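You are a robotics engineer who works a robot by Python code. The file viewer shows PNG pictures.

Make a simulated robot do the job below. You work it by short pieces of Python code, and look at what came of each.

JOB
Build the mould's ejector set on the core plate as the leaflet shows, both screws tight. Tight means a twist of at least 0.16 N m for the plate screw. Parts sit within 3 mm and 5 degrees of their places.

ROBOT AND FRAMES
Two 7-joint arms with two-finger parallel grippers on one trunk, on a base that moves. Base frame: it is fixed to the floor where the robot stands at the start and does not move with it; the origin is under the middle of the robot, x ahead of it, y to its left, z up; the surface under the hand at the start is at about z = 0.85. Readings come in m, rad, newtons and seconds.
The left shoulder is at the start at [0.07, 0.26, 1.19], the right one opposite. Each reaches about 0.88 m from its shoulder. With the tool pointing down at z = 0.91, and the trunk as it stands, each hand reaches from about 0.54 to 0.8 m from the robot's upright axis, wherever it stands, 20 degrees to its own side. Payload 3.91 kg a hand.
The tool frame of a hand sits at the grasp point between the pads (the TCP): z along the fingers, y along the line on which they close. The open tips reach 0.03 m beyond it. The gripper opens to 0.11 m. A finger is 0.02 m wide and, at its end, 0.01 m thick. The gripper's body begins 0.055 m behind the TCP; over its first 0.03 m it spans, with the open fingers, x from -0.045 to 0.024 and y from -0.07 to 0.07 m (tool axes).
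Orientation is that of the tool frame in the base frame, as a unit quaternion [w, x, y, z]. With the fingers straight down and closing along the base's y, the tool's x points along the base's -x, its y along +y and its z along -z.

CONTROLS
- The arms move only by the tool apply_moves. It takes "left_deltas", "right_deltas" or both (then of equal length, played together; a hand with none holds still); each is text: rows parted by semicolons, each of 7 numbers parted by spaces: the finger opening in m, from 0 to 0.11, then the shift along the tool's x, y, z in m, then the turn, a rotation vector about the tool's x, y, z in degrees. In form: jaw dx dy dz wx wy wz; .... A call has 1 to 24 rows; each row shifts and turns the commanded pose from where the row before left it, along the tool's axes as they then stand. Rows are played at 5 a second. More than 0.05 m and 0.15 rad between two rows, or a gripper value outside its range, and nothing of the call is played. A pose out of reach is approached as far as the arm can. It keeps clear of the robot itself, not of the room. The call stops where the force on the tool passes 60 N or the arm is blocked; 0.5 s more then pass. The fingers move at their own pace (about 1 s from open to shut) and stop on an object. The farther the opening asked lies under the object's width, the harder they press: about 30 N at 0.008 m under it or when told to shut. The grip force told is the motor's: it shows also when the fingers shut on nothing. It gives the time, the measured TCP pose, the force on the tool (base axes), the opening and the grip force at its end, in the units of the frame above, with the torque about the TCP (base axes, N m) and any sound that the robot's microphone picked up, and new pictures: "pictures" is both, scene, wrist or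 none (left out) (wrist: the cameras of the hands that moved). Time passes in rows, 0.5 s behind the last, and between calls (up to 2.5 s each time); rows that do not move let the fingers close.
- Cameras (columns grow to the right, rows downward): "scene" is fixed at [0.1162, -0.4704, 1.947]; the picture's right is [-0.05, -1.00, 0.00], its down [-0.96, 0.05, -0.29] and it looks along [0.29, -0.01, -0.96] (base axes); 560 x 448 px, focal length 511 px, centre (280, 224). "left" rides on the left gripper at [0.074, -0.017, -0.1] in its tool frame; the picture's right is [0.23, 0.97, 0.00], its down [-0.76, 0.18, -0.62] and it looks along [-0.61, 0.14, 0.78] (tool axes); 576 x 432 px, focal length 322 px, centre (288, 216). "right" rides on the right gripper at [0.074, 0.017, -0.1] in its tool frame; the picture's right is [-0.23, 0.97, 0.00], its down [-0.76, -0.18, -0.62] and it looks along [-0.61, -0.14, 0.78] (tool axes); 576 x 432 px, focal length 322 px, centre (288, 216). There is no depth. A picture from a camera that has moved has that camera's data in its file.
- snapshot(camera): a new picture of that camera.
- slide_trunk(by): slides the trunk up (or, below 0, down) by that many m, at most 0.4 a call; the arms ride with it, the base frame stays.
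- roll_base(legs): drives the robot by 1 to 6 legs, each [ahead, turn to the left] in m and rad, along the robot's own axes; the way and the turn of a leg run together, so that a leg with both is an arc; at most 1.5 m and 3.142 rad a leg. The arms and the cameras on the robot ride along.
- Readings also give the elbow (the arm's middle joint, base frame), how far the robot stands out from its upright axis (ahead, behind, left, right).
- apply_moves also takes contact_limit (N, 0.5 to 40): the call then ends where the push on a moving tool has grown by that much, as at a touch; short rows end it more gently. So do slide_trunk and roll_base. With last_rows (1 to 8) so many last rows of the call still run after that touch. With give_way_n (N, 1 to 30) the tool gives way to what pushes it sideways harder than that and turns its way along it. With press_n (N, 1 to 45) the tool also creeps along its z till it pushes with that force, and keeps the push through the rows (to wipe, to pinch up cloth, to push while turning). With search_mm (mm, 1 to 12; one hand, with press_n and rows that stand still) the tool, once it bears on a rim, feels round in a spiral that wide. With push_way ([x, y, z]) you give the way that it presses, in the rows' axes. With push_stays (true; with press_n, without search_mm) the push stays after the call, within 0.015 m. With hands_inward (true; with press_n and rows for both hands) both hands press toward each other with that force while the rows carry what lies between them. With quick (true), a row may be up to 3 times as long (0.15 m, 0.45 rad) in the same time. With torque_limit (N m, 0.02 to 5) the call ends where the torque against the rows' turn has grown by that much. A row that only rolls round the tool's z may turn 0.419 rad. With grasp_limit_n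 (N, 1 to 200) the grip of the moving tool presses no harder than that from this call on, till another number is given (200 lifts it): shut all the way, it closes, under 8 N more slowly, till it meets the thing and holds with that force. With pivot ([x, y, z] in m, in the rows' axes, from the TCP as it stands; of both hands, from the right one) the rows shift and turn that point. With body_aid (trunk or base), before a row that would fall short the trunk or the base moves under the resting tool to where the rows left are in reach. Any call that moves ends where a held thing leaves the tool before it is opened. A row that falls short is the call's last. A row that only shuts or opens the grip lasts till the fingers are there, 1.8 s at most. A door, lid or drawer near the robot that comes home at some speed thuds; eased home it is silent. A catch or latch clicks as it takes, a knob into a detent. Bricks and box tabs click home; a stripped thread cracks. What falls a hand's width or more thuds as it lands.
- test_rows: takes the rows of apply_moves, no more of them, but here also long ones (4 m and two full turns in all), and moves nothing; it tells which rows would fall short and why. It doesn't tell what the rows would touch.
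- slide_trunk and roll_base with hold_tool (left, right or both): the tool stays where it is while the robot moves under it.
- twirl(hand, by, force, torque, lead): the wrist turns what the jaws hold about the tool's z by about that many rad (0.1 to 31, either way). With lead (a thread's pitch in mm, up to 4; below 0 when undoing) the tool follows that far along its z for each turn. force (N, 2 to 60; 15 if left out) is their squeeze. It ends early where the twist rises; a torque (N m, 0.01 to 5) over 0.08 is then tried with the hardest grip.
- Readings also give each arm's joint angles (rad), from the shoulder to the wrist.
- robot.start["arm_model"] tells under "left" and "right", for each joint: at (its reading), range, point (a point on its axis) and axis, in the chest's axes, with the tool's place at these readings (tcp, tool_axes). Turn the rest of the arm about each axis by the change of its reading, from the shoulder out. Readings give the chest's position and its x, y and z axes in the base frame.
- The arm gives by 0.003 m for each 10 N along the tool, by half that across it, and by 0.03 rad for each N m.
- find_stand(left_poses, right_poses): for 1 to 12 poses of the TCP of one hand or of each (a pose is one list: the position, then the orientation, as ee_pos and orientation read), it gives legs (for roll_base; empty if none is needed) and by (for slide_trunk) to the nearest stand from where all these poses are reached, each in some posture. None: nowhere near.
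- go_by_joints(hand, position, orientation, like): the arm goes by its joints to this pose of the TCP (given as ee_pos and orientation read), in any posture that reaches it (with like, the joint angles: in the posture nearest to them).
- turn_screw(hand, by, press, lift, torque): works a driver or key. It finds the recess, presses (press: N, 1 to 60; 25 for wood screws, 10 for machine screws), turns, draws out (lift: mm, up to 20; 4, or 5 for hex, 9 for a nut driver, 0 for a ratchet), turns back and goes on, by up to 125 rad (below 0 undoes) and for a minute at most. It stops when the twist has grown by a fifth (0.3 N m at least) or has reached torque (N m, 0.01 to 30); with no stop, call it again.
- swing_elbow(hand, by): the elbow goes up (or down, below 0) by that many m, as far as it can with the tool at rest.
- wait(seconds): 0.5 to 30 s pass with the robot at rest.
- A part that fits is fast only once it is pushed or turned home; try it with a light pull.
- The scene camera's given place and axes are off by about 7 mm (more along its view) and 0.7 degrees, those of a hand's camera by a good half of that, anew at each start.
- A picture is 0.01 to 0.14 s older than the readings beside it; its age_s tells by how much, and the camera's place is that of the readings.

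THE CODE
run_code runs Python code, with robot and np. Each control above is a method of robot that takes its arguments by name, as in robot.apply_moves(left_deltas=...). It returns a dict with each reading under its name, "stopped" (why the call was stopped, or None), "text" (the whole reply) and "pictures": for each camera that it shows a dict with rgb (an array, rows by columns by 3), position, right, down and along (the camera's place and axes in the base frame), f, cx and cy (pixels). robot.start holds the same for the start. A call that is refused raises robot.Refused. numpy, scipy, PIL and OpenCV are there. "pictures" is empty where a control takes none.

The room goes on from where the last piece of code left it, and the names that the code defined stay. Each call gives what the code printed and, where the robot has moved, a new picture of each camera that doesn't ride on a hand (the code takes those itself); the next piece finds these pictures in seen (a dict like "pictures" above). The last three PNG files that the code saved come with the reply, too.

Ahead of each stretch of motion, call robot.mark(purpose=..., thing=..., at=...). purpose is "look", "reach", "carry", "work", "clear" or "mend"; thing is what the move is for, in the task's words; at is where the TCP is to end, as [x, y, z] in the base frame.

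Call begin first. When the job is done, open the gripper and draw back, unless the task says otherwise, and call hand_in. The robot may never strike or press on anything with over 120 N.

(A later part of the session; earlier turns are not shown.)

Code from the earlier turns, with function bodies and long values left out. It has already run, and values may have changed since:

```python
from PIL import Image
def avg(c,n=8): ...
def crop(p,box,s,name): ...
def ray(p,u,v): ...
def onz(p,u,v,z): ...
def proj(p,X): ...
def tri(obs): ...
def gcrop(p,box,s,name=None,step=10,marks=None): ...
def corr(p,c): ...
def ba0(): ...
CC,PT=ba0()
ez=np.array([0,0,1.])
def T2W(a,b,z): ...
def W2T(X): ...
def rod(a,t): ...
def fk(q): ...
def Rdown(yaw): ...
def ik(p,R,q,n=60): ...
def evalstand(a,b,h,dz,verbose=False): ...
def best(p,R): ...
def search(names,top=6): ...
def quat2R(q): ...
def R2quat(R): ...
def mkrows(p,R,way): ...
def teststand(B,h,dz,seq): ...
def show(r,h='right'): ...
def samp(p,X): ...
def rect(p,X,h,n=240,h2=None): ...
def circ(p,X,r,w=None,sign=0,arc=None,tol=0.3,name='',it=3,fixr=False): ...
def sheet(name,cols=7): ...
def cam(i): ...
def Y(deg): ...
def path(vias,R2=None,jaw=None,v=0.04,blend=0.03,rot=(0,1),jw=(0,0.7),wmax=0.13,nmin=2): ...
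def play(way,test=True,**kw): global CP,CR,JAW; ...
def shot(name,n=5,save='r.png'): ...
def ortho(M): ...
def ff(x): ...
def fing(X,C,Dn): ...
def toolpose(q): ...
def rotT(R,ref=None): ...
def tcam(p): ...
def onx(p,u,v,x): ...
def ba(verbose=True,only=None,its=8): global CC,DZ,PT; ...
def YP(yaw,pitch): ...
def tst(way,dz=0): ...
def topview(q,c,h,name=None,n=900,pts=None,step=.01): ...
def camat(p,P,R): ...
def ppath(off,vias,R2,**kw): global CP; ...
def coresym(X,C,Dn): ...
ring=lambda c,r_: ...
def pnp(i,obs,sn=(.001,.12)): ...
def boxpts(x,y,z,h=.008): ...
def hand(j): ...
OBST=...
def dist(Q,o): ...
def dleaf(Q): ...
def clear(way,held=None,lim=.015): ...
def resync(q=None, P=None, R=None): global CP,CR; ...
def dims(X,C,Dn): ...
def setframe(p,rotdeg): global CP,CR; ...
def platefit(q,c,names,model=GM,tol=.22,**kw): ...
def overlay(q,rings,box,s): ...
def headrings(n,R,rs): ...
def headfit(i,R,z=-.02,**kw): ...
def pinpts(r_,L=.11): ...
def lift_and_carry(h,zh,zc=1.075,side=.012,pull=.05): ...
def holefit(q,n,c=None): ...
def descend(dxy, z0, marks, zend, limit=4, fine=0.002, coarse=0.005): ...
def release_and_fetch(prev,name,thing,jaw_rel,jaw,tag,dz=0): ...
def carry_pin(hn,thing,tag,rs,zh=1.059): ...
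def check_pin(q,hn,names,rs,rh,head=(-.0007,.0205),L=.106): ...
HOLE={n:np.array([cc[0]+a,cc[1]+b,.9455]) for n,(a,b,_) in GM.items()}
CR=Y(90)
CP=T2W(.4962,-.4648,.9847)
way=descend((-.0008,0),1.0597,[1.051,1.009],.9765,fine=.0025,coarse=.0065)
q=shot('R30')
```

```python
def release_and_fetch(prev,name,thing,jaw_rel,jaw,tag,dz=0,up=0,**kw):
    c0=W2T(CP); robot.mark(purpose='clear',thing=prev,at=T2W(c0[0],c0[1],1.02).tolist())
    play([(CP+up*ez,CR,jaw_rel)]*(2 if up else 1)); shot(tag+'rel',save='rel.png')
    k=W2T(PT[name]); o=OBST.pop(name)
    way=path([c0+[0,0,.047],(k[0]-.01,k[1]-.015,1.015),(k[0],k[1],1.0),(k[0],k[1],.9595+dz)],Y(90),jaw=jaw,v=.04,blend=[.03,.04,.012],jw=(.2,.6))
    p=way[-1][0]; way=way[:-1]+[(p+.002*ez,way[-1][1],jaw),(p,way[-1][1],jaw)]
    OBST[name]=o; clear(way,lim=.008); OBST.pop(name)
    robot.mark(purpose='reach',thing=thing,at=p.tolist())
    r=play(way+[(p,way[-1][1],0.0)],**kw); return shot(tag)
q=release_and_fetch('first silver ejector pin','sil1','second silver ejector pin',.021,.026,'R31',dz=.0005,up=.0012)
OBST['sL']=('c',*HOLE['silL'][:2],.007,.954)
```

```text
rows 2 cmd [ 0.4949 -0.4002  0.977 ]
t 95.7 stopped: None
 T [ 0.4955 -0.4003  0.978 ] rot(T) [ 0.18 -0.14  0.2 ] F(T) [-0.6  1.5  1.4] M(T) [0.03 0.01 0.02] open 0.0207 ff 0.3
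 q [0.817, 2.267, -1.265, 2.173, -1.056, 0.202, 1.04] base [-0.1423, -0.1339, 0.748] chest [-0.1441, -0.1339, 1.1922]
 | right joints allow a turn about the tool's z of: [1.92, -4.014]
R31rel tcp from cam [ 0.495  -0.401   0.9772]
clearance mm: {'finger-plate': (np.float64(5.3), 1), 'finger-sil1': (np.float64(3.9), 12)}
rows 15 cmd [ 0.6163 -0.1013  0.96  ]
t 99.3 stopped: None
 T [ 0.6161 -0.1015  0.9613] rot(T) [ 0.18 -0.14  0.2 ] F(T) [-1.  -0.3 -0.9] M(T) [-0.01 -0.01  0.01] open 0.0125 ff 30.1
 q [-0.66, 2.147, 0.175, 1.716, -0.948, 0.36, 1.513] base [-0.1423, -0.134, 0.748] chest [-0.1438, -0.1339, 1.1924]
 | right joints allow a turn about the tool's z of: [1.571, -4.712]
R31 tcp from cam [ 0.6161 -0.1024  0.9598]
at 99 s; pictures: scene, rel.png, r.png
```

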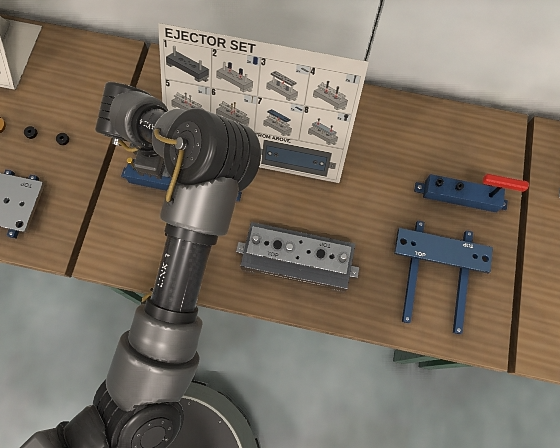

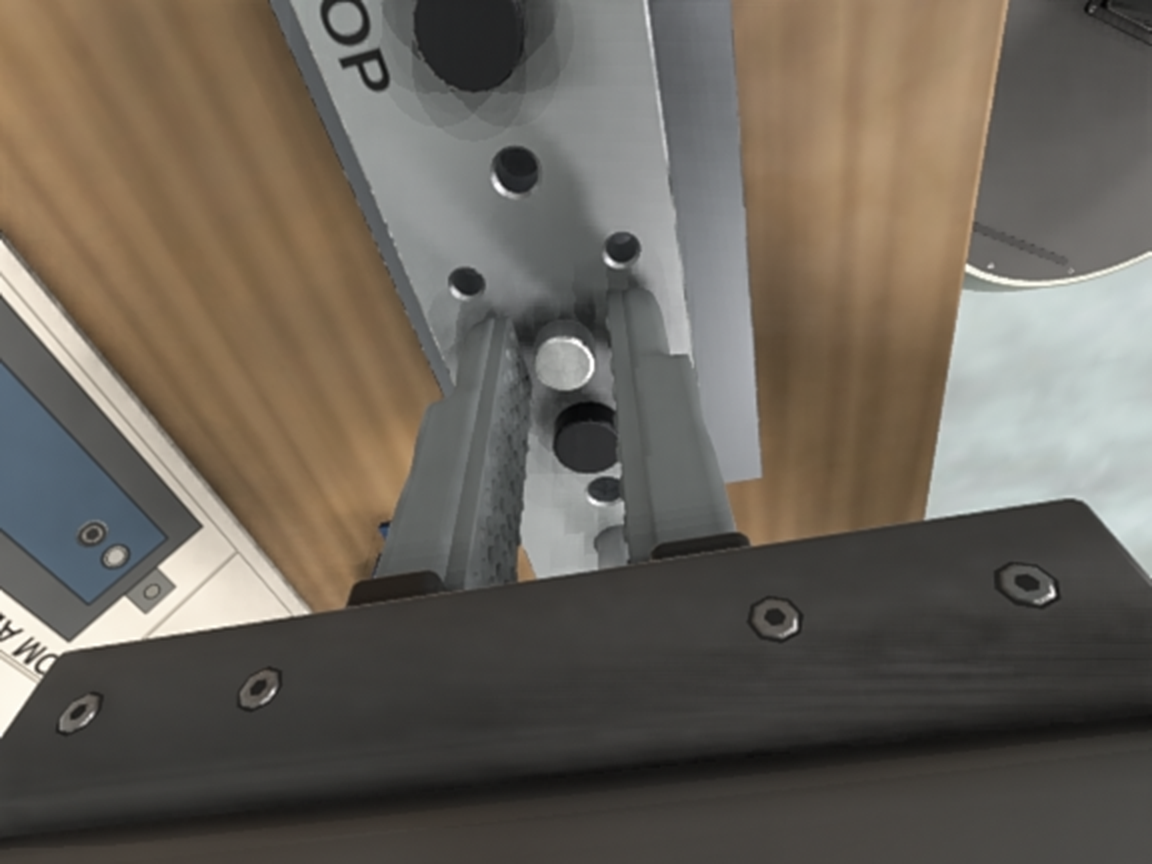

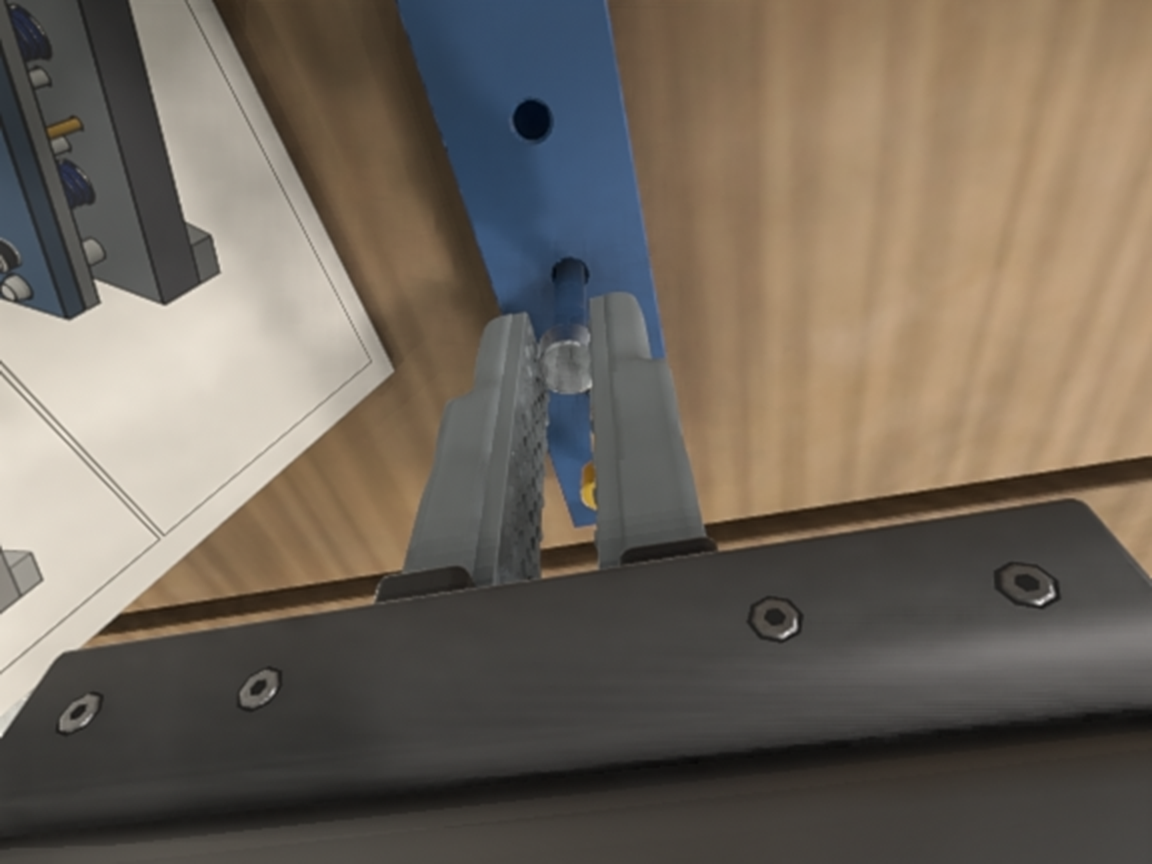

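```python
q=carry_pin('silR','second silver ejector pin','R32',.004)
p_,R_,d=check_pin(q,'silR',['scrR'],.0038,.007,head=(-.0003,.0207),L=.106)
```

```text
clearance mm: {'held-table': (np.float64(5.3), 1), 'held-plate': (np.float64(7.2), 21)}
rows 21 cmd [ 0.4957 -0.4402  1.059 ]
t 104.1 stopped: None
 T [ 0.4965 -0.4417  1.0624] rot(T) [ 0.18 -0.14  0.2 ] F(T) [-0.1 -0.  -0.8] M(T) [ 0.01 -0.02  0.  ] open 0.0125 ff 29.4
 q [0.803, 2.426, -1.122, 2.073, -1.187, 0.422, 0.867] base [-0.1423, -0.134, 0.748] chest [-0.1442, -0.134, 1.1921]
 | right joints allow a turn about the tool's z of: [2.094, -3.84]
R32 tcp from cam [ 0.4966 -0.4408  1.0595]
scrR [-0.2855  1.0697] 10.6
tool [ 0.4966 -0.441   1.0594] [ 0.1  -0.12  0.14] hole - nominal tip (mm) [-1.4201  1.3398 -7.8634]
at 104 s; pictures: scene, r.png, a.png, b.png
```

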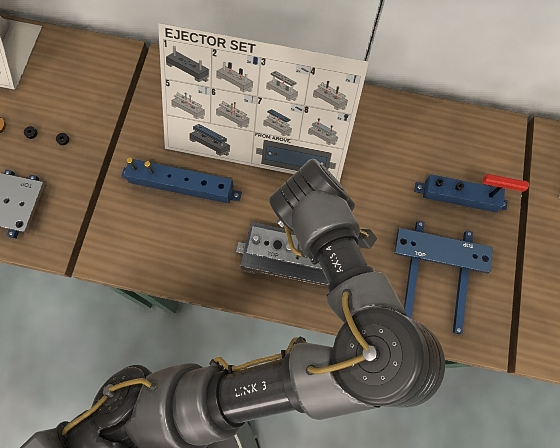

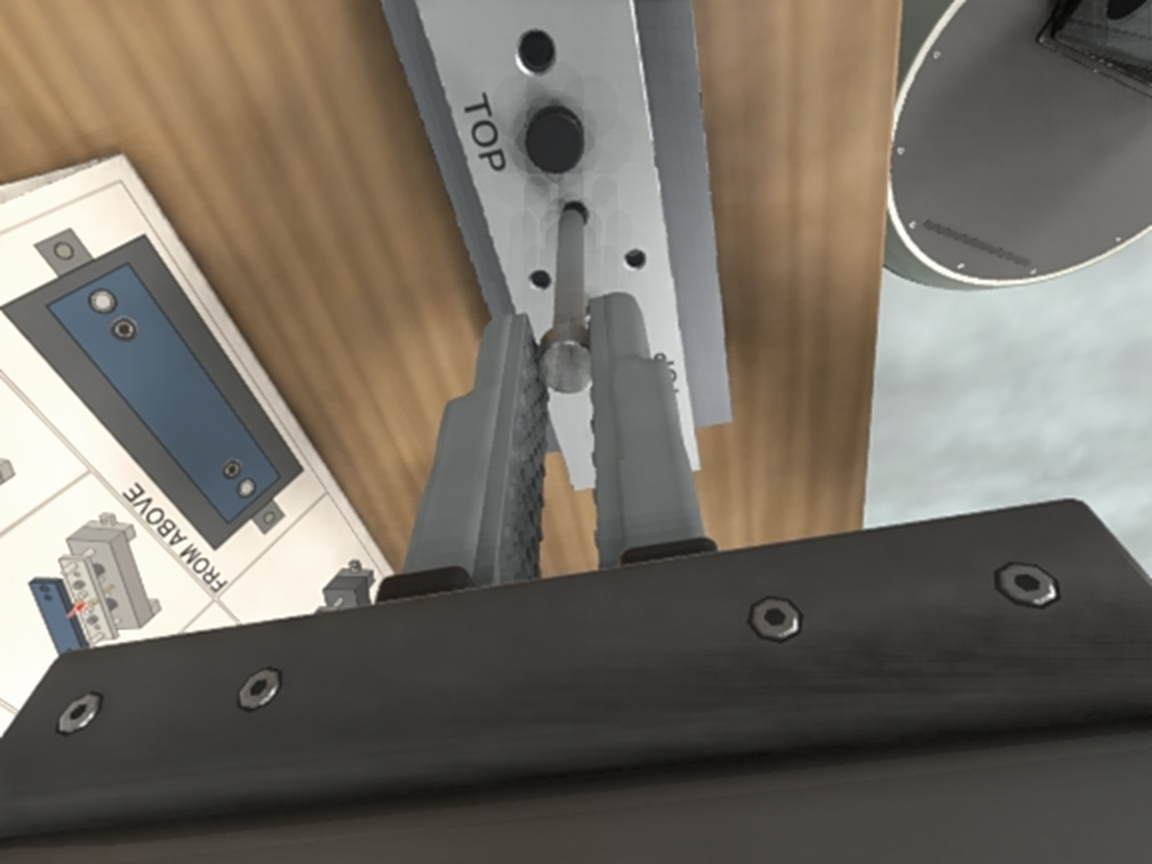

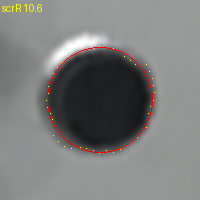

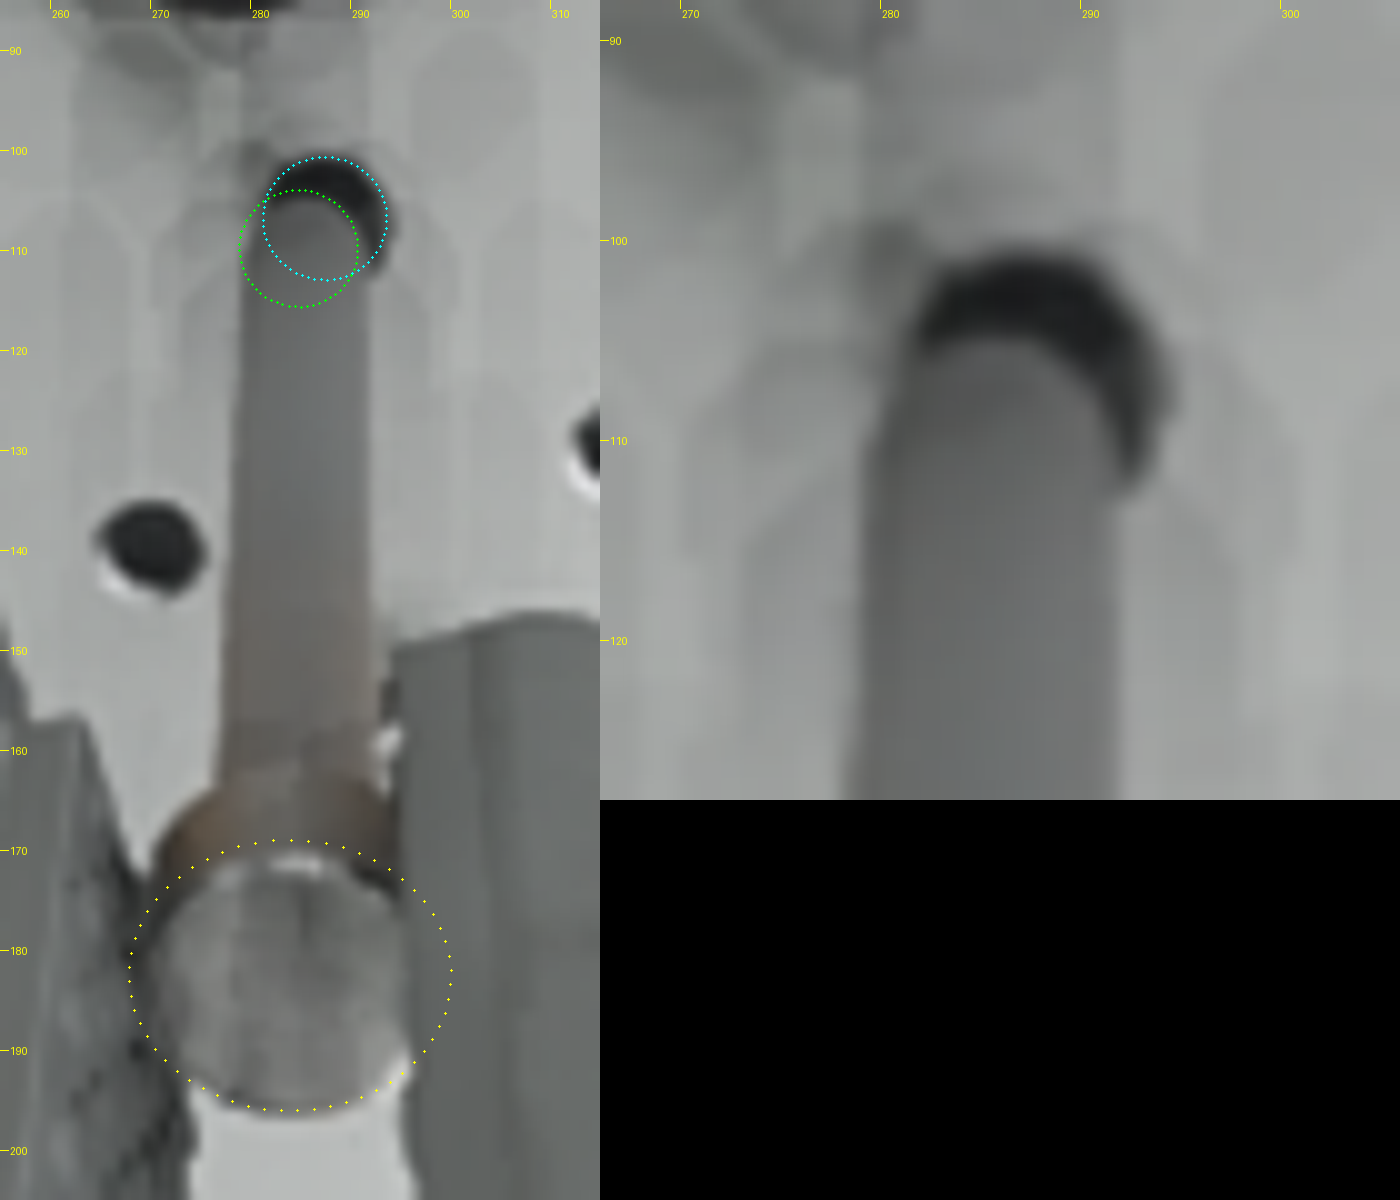

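```python
way=descend((-.0012,.0007),1.060,[1.051,1.009],.9782,fine=.0025,coarse=.0065); print(len(way))
r=play(way,contact_limit=6); q=shot('R33')
```

```text
19
rows 19 cmd [ 0.4945 -0.4395  0.9772]
t 108.8 stopped: None
 T [ 0.495  -0.4394  0.9782] rot(T) [ 0.2 -0.3  0.2] F(T) [ 2.  -0.9  1.2] M(T) [-0.01 -0.08  0.02] open 0.0124 ff 30.1
 q [0.902, 2.316, -1.358, 2.1, -1.082, 0.22, 0.894] base [-0.1423, -0.134, 0.748] chest [-0.1438, -0.134, 1.1921]
 | right joints allow a turn about the tool's z of: [2.094, -3.84]
R33 tcp from cam [ 0.4956 -0.4398  0.9771]
at 109 s; pictures: scene, r.png
```

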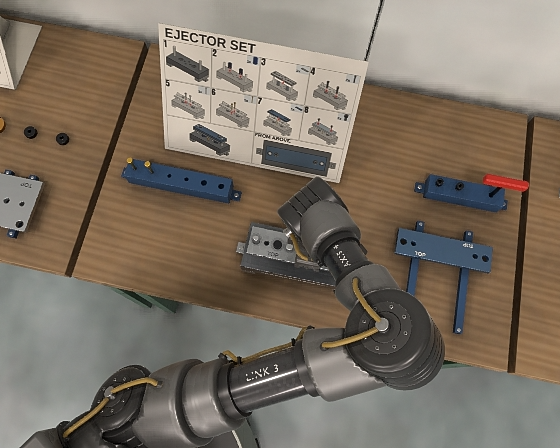

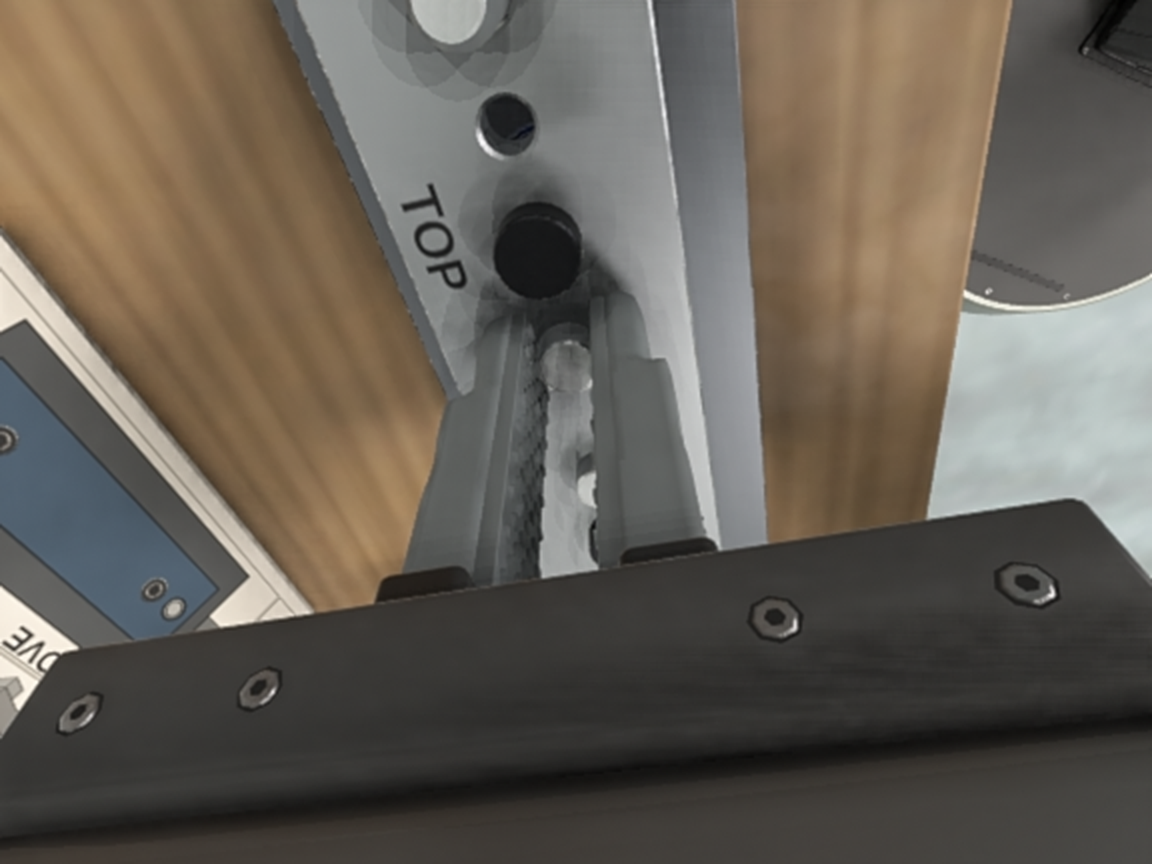

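```python
q=release_and_fetch('second silver ejector pin','gold2','first gold ejector pin',.021,.024,'R34',dz=.0005)
OBST['sR']=('c',*HOLE['silR'][:2],.007,.954)
```

```text
rows 1 cmd [ 0.4945 -0.4395  0.9772]
t 109.6 stopped: None
 T [ 0.4945 -0.4391  0.9782] rot(T) [ 0.02 -0.16  0.2 ] F(T) [-0.1 -0.9  0.5] M(T) [-0.01  0.05  0.03] open 0.0204 ff 0.2
 q [0.901, 2.316, -1.356, 2.101, -1.084, 0.22, 0.897] base [-0.1423, -0.134, 0.748] chest [-0.1441, -0.1342, 1.1921]
 | right joints allow a turn about the tool's z of: [2.094, -3.84]
R34rel tcp from cam [ 0.495  -0.4397  0.9769]
clearance mm: {'finger-plate': (np.float64(5.6), 1), 'finger-gold2': (np.float64(2.9), 14)}
rows 17 cmd [ 0.6164 -0.0607  0.96  ]
t 113.6 stopped: None
 T [ 0.6181 -0.0608  0.9609] rot(T) [ 0.04 -0.32  0.2 ] F(T) [-0.1 -0.4  0.6] M(T) [0.02 0.01 0.02] open 0.0107 ff 30.0
 q [-0.768, 2.234, 0.241, 1.662, -0.892, 0.398, 1.581] base [-0.1422, -0.134, 0.748] chest [-0.1429, -0.1342, 1.1929]
 | right joints allow a turn about the tool's z of: [1.571, -4.712]
R34 tcp from cam [ 0.616  -0.0609  0.96  ]
at 114 s; pictures: scene, rel.png, r.png
```

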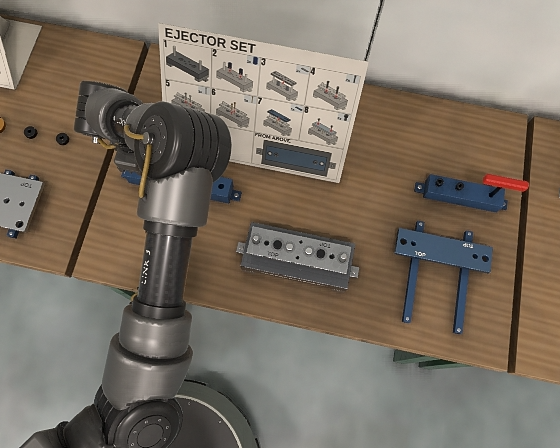

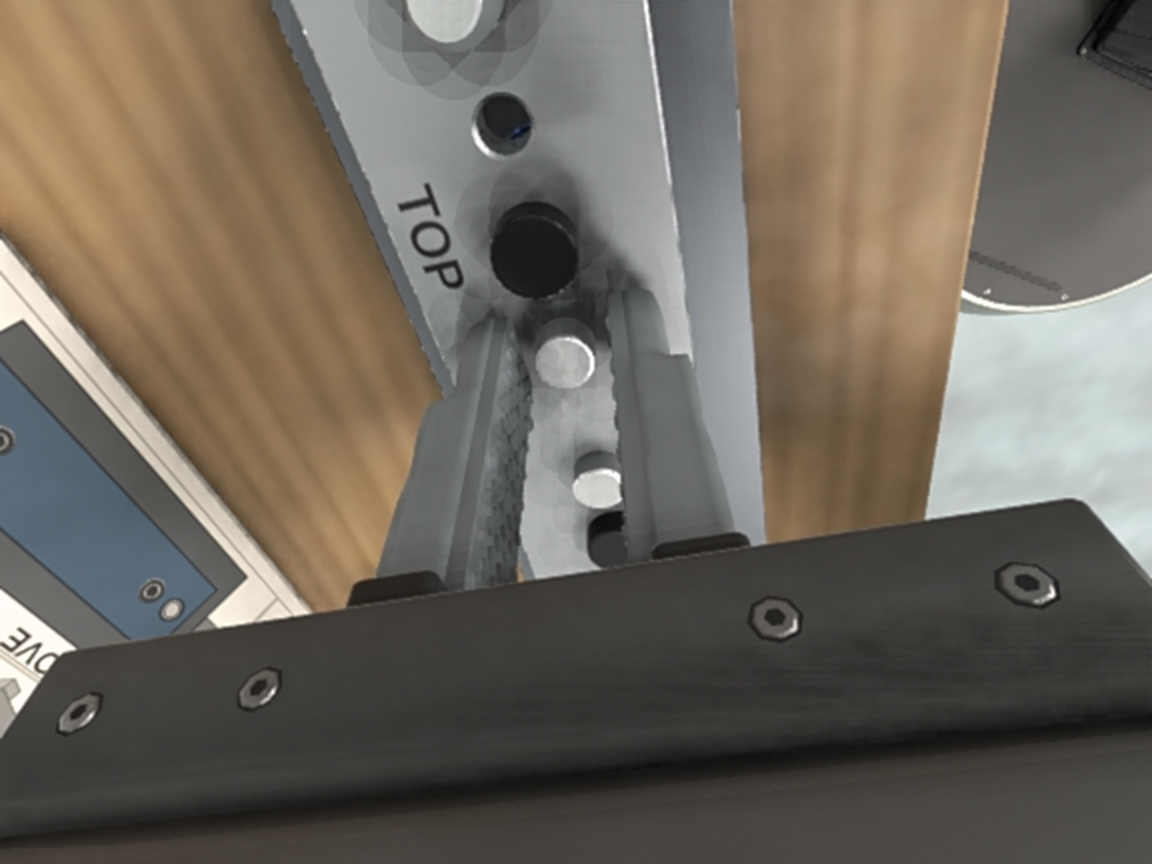

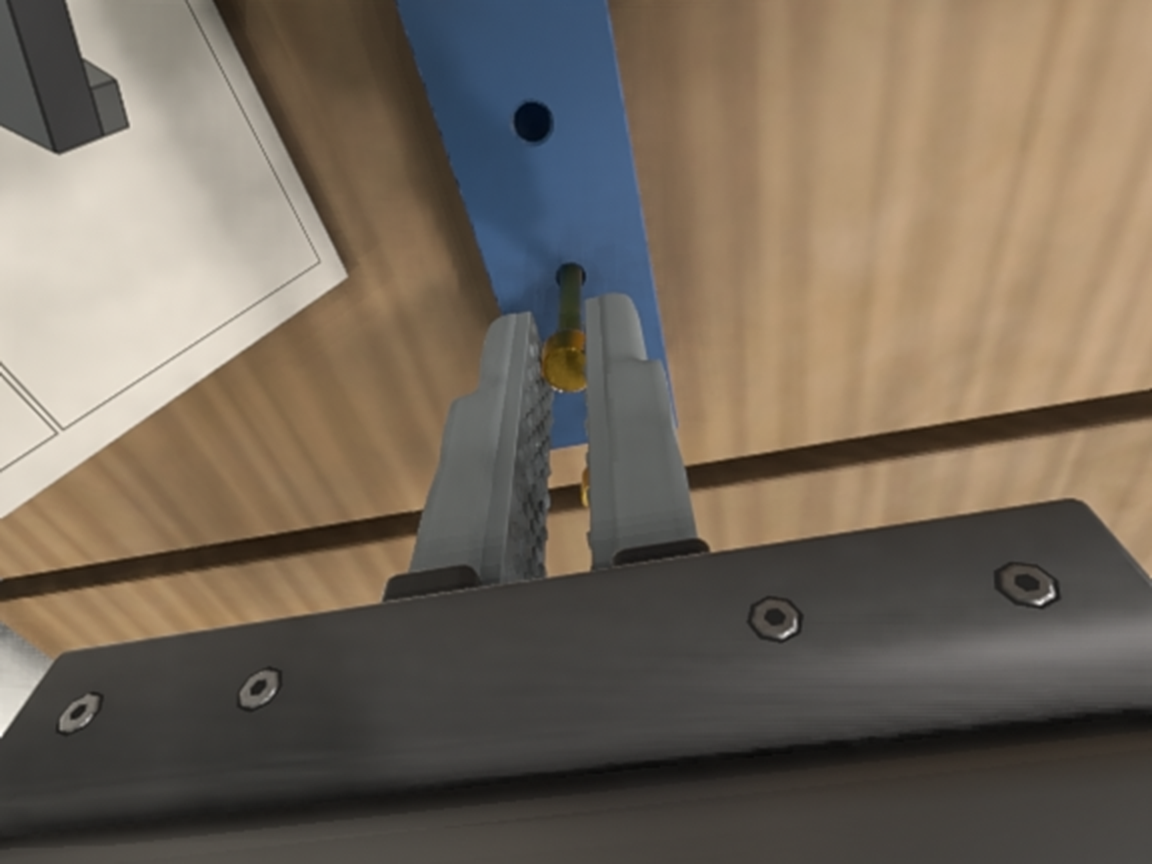

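```python
q=carry_pin('goldN','first gold ejector pin','R35',.003)
p_,R_,d=check_pin(q,'goldN',['goldF','scrR'][:1],.0029,.006,head=(-.0003,.0207),L=.106)
```

```text
clearance mm: {'held-table': (np.float64(5.3), 1), 'held-plate': (np.float64(7.2), 21)}
rows 21 cmd [ 0.4787 -0.4202  1.059 ]
t 118.3 stopped: None
 T [ 0.4786 -0.4213  1.0601] rot(T) [ 0.2 -0.3  0.2] F(T) [-0.7  0.2  0.3] M(T) [0.   0.02 0.  ] open 0.0107 ff 30.5
 q [0.815, 2.438, -1.091, 2.176, -1.18, 0.405, 0.965] base [-0.1422, -0.134, 0.748] chest [-0.143, -0.1344, 1.1924]
 | right joints allow a turn about the tool's z of: [1.92, -4.014]
R35 tcp from cam [ 0.479  -0.4214  1.0586]
goldF [-0.7295  0.9494] 6.4
tool [ 0.4788 -0.4216  1.0584] [ 0.09 -0.17  0.18] hole - nominal tip (mm) [-1.1137  1.8782 -6.8696]
at 118 s; pictures: scene, r.png, a.png, b.png
```

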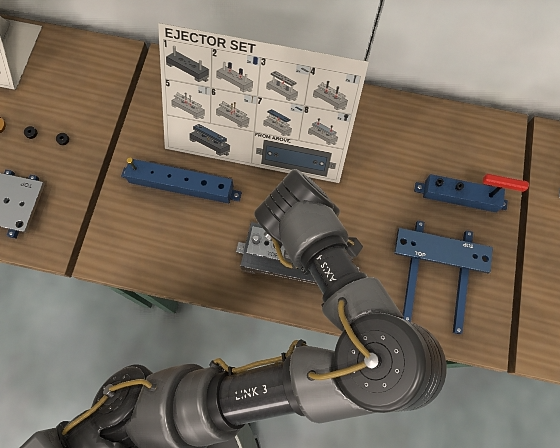

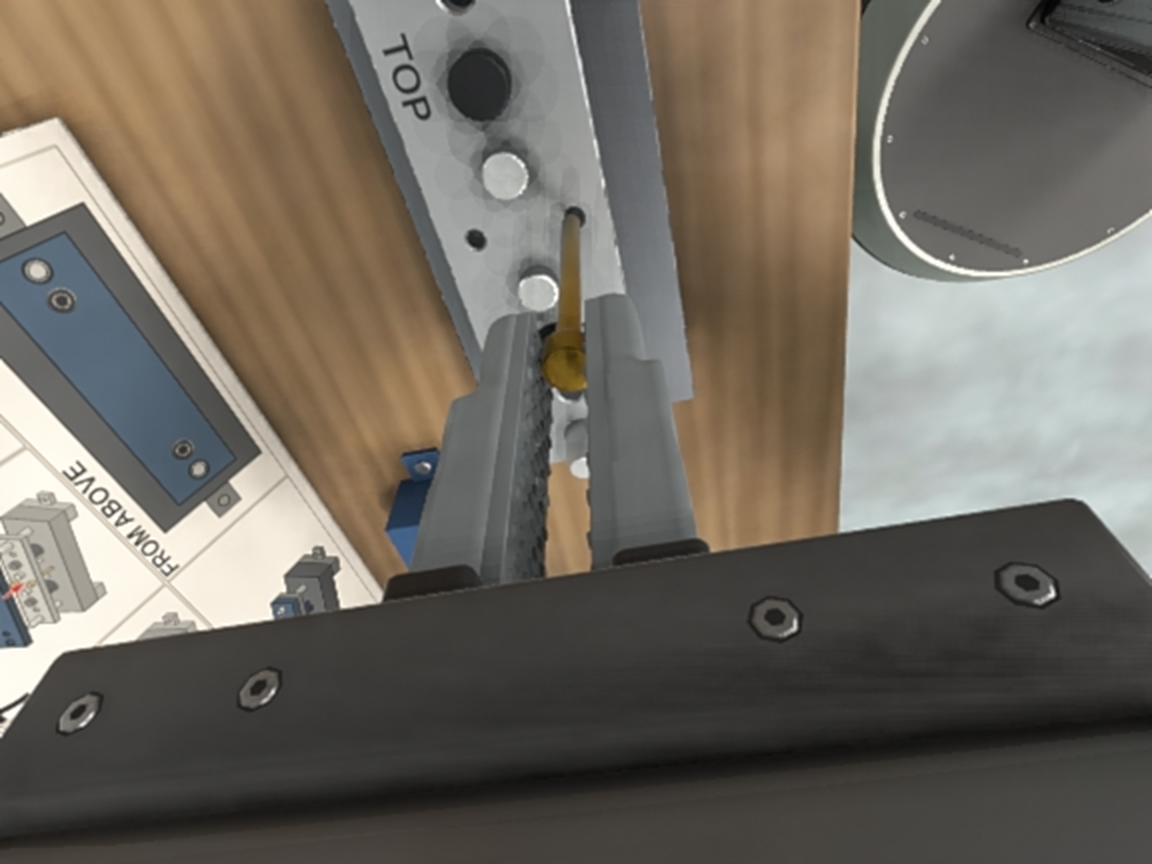

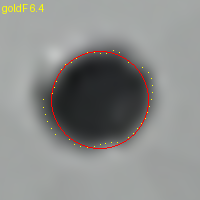

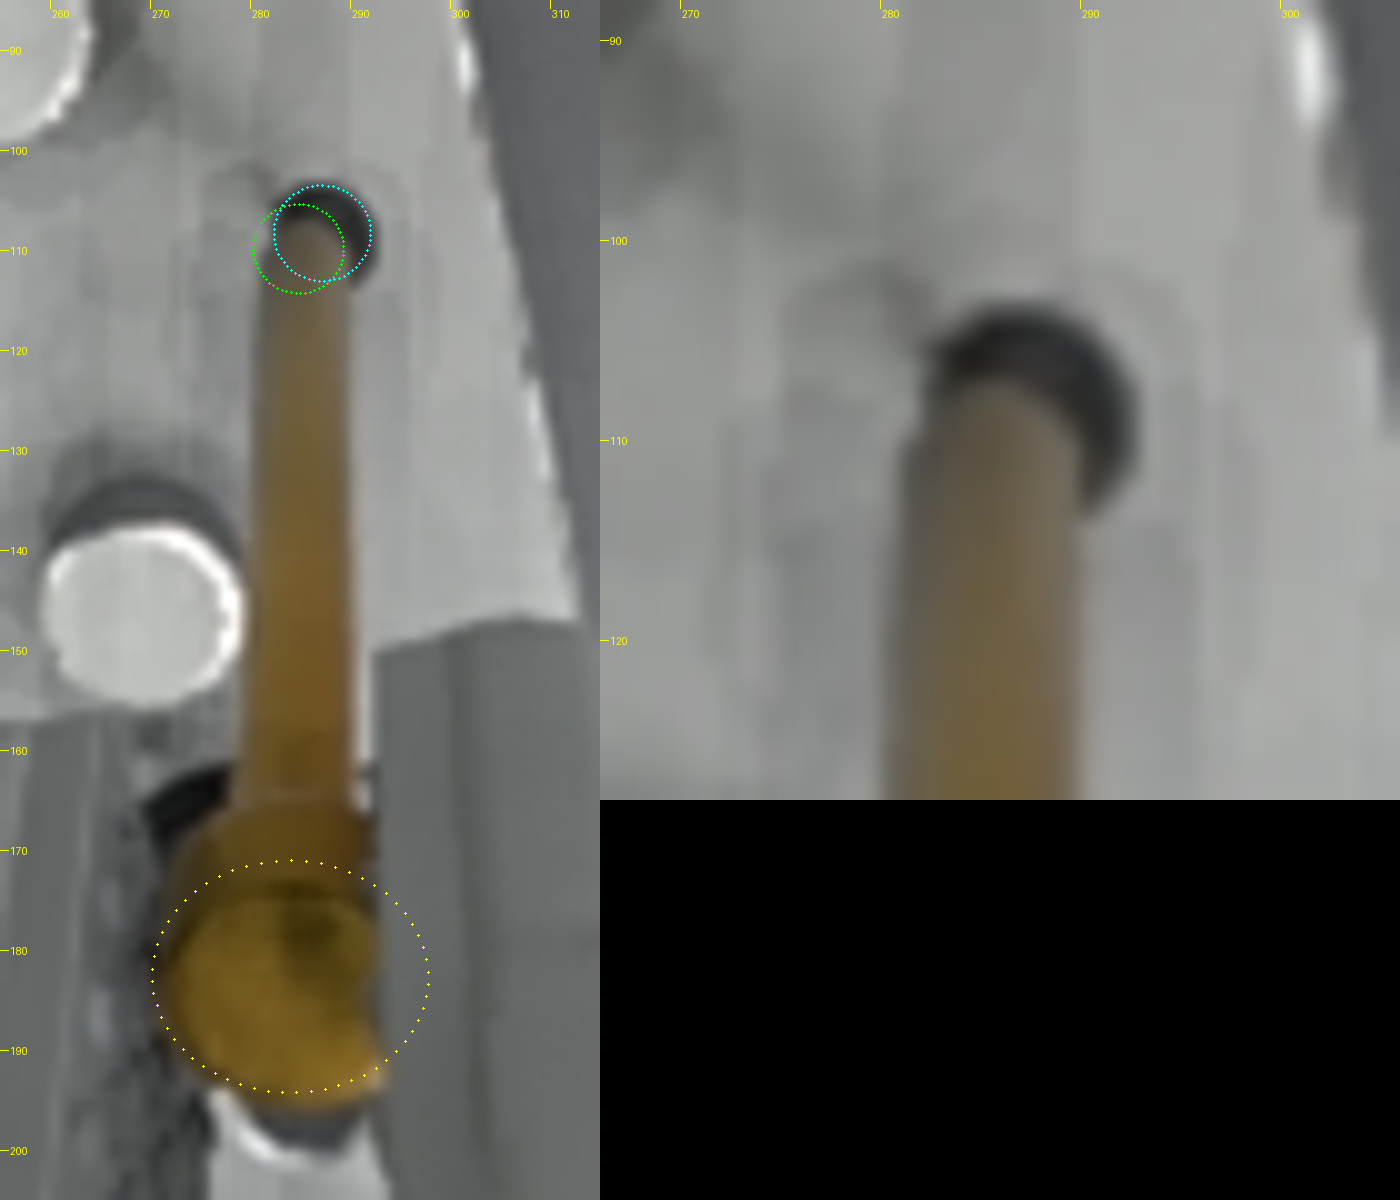

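```python
way=descend((-.0012,.0009),1.059,[1.051,1.009],.9785,fine=.0025,coarse=.0065); clear(way[-3:],lim=.005)
r=play(way,contact_limit=6); q=shot('R36')
```

```text
clearance mm: {'finger-sL': (np.float64(2.4), 2), 'finger-sR': (np.float64(4.1), 2), 'finger-plate': (np.float64(2.7), 3)}
rows 18 cmd [ 0.4775 -0.4193  0.9785]
t 122.8 stopped: None
 T [ 0.4788 -0.4207  0.9788] rot(T) [ 0.2 -0.3  0.2] F(T) [-0.7  0.1  0.1] M(T) [ 0.02 -0.01 -0.01] open 0.0106 ff 30.3
 q [0.902, 2.32, -1.328, 2.197, -1.087, 0.19, 0.988] base [-0.1422, -0.134, 0.748] chest [-0.1429, -0.1344, 1.1924]
 | right joints allow a turn about the tool's z of: [1.92, -4.014]
R36 tcp from cam [ 0.4782 -0.4207  0.9786]
at 123 s; pictures: scene, r.png
```

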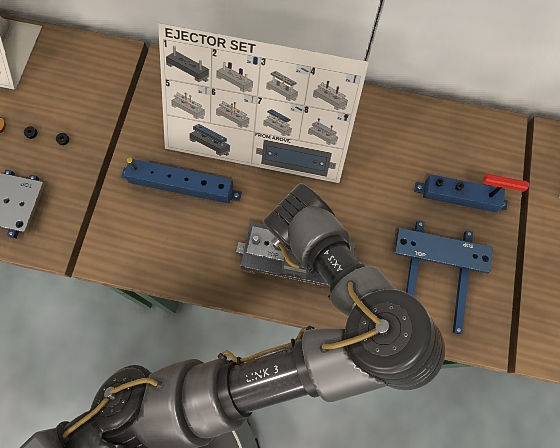

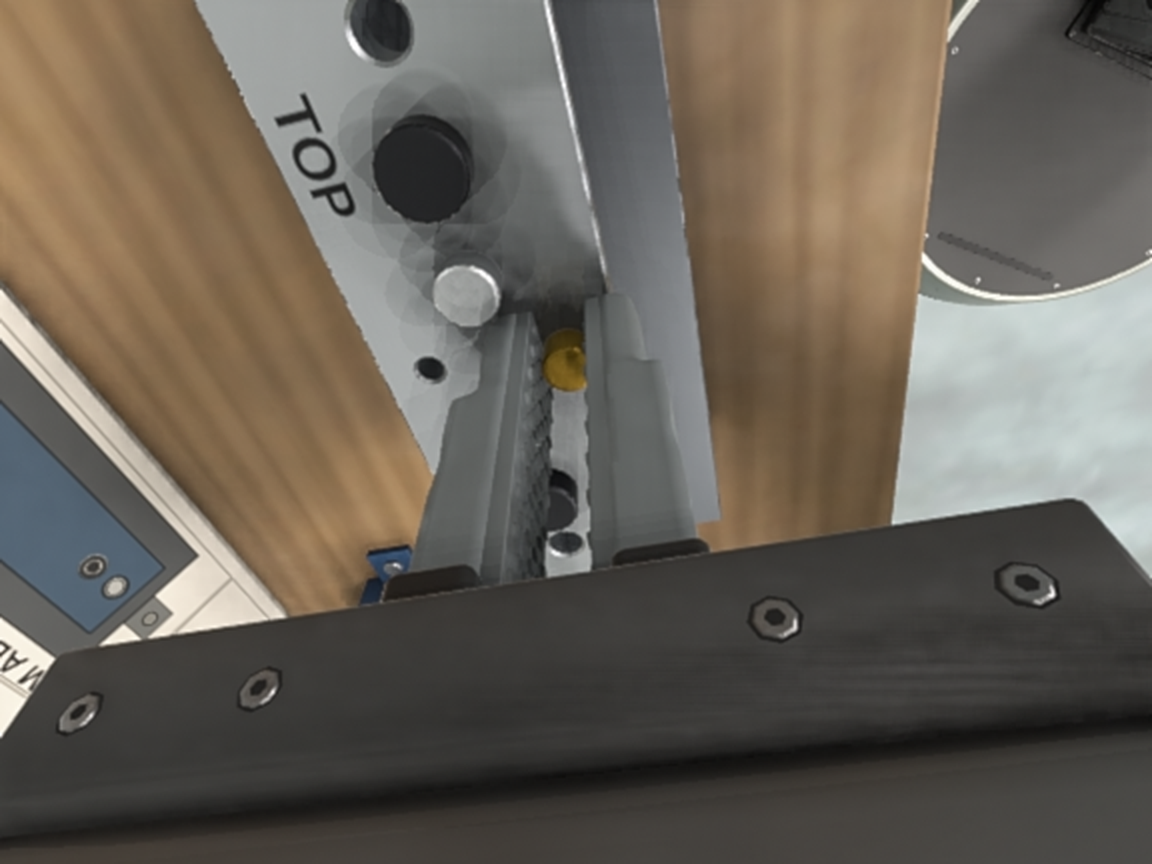

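```python
q=release_and_fetch('first gold ejector pin','gold1','second gold ejector pin',.019,.024,'R37',dz=.0005)
OBST['gN']=('c',*HOLE['goldN'][:2],.006,.954)
```

```text
rows 1 cmd [ 0.4775 -0.4193  0.9785]
t 123.7 stopped: None
 T [ 0.4789 -0.4202  0.9785] rot(T) [ 0.2 -0.3  0.2] F(T) [0.7 0.3 0.1] M(T) [ 0.01  0.01 -0.01] open 0.0187 ff 0.0
 q [0.902, 2.318, -1.328, 2.199, -1.087, 0.19, 0.99] base [-0.1422, -0.134, 0.748] chest [-0.1428, -0.1344, 1.1924]
 | right joints allow a turn about the tool's z of: [1.92, -4.014]
R37rel tcp from cam [ 0.4776 -0.4207  0.9782]
clearance mm: {'finger-plate': (np.float64(7.1), 1), 'finger-sL': (np.float64(2.2), 1), 'finger-sR': (np.float64(4.0), 1), 'finger-gold1': (np.float64(2.9), 14)}
rows 17 cmd [ 0.6162 -0.021   0.96  ]
t 127.8 stopped: None
 T [ 0.6155 -0.0204  0.9609] rot(T) [ 0.04 -0.32  0.04] F(T) [0.7 0.7 0. ] M(T) [ 0.02 -0.    0.02] open 0.0104 ff 29.5
 q [-0.859, 2.302, 0.337, 1.587, -0.901, 0.436, 1.618] base [-0.1422, -0.134, 0.748] chest [-0.1423, -0.1329, 1.1913]
 | right joints allow a turn about the tool's z of: [1.571, -4.887]
R37 tcp from cam [ 0.6165 -0.0215  0.9602]
at 128 s; pictures: scene, rel.png, r.png
```

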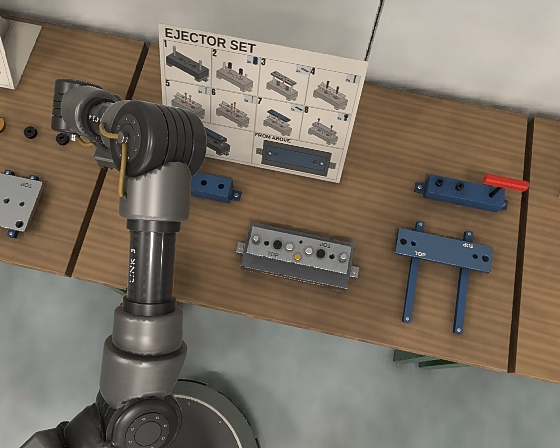

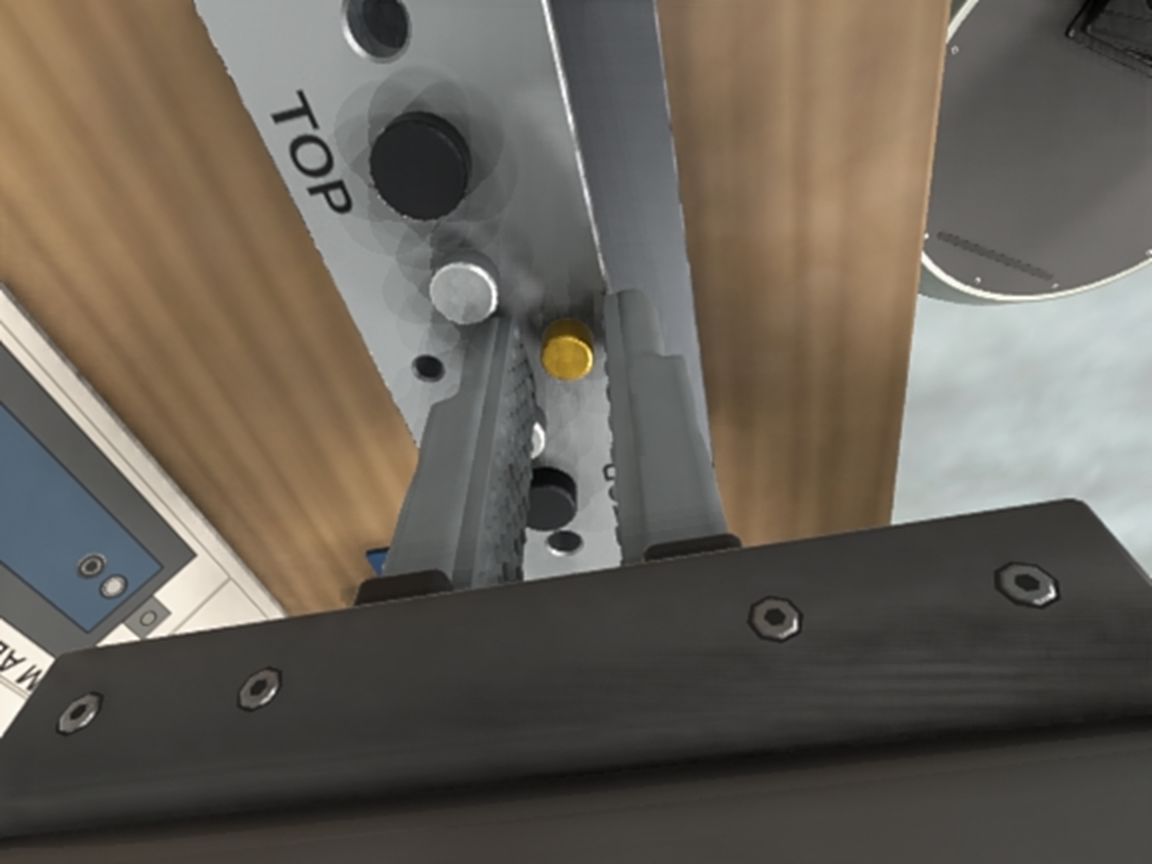

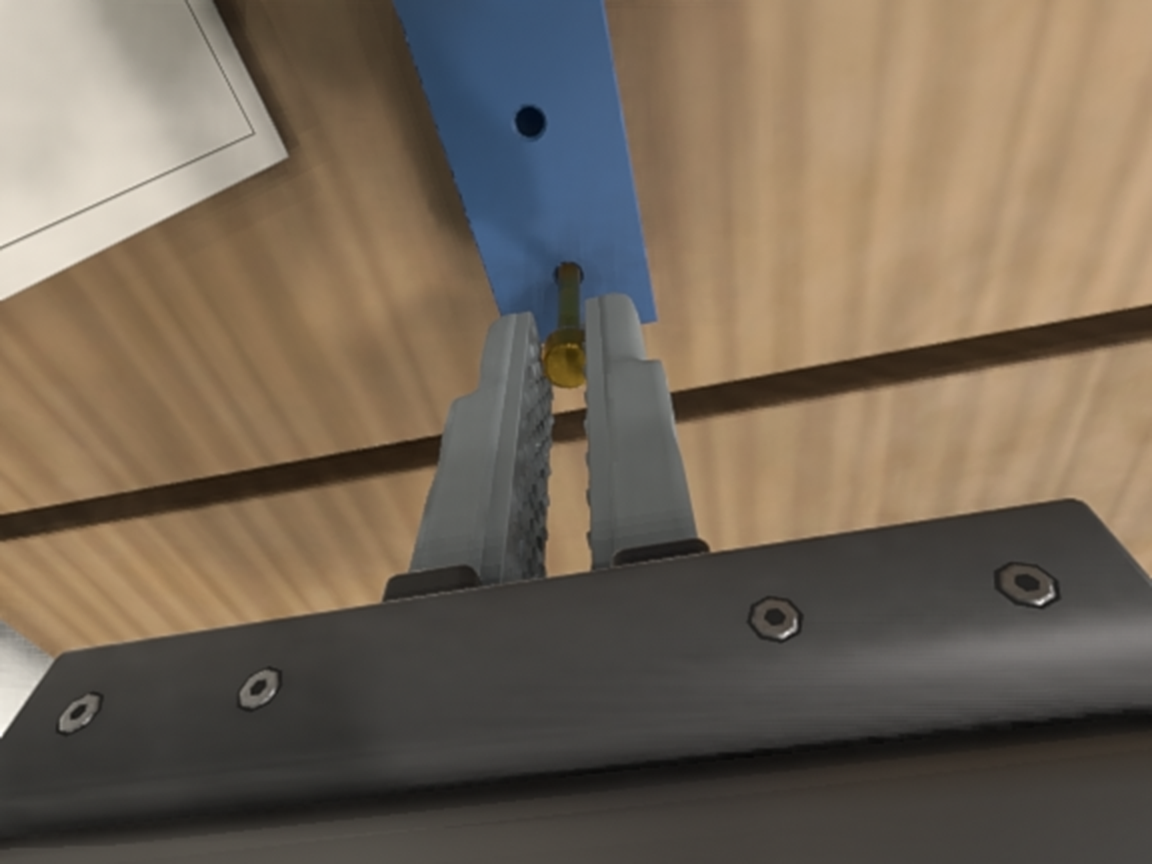

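```python
q=carry_pin('goldF','second gold ejector pin','R38',.003)
def check_pin2(q,hn,rs,rh,head,L):
    ds=[]
    for n,rr in [('silR',.0068),('silL',.0068)][:1]:
        X,r_,uv=circ(q,T2W(*(HOLE[n]+[0,0,.008])),rr,name=n,sign=-1,tol=.25); ds.append((W2T(X)-HOLE[n])*[1,1,0]); print(n,ds[-1][:2]*1e3,round(r_*2e3,1))
    sheet('a.png'); d=np.median(ds,0); p_,R_=toolpose(q); tip=p_+R_@[head[0],0,L]; print('tool',W2T(p_),rotT(R_),'hole - nominal tip (mm)',(HOLE[hn]+d-W2T(tip))*1e3)
    im=overlay(q,[(tip,rs,'lime'),(T2W(*(HOLE[hn]+d)),rs+.0003,'cyan'),(p_+R_@[head[0],0,head[1]],rh,'yellow')],(255,85,315,205),10)
    im2=Image.new('RGB',(1400,1200)); im2.paste(im,(0,0)); im2.paste(gcrop(q,(266,88,306,128),20),(600,0)); im2.save('b.png'); return p_,R_,d
p_,R_,d=check_pin2(q,'goldF',.0029,.006,head=(-.0003,.0207),L=.106)
```

```text
clearance mm: {'held-table': (np.float64(5.3), 1), 'held-plate': (np.float64(7.2), 22)}
rows 22 cmd [ 0.5127 -0.4202  1.059 ]
t 132.7 stopped: None
 T [ 0.5138 -0.4206  1.0603] rot(T) [ 0.04 -0.32  0.04] F(T) [ 0.2  0.1 -0.6] M(T) [ 0.    0.02 -0.01] open 0.0104 ff 30.2
 q [0.745, 2.381, -1.07, 2.054, -1.168, 0.426, 0.918] base [-0.1422, -0.134, 0.748] chest [-0.1418, -0.1325, 1.1926]
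 | right joints allow a turn about the tool's z of: [2.094, -4.014]
R38 tcp from cam [ 0.5123 -0.4219  1.0589]
silR [-1.3508  0.5667] 13.5
tool [ 0.5119 -0.4218  1.0588] [ 0.03 -0.23  0.19] hole - nominal tip (mm) [-0.9561  1.8098 -7.3104]
at 133 s; pictures: scene, r.png, a.png, b.png
```

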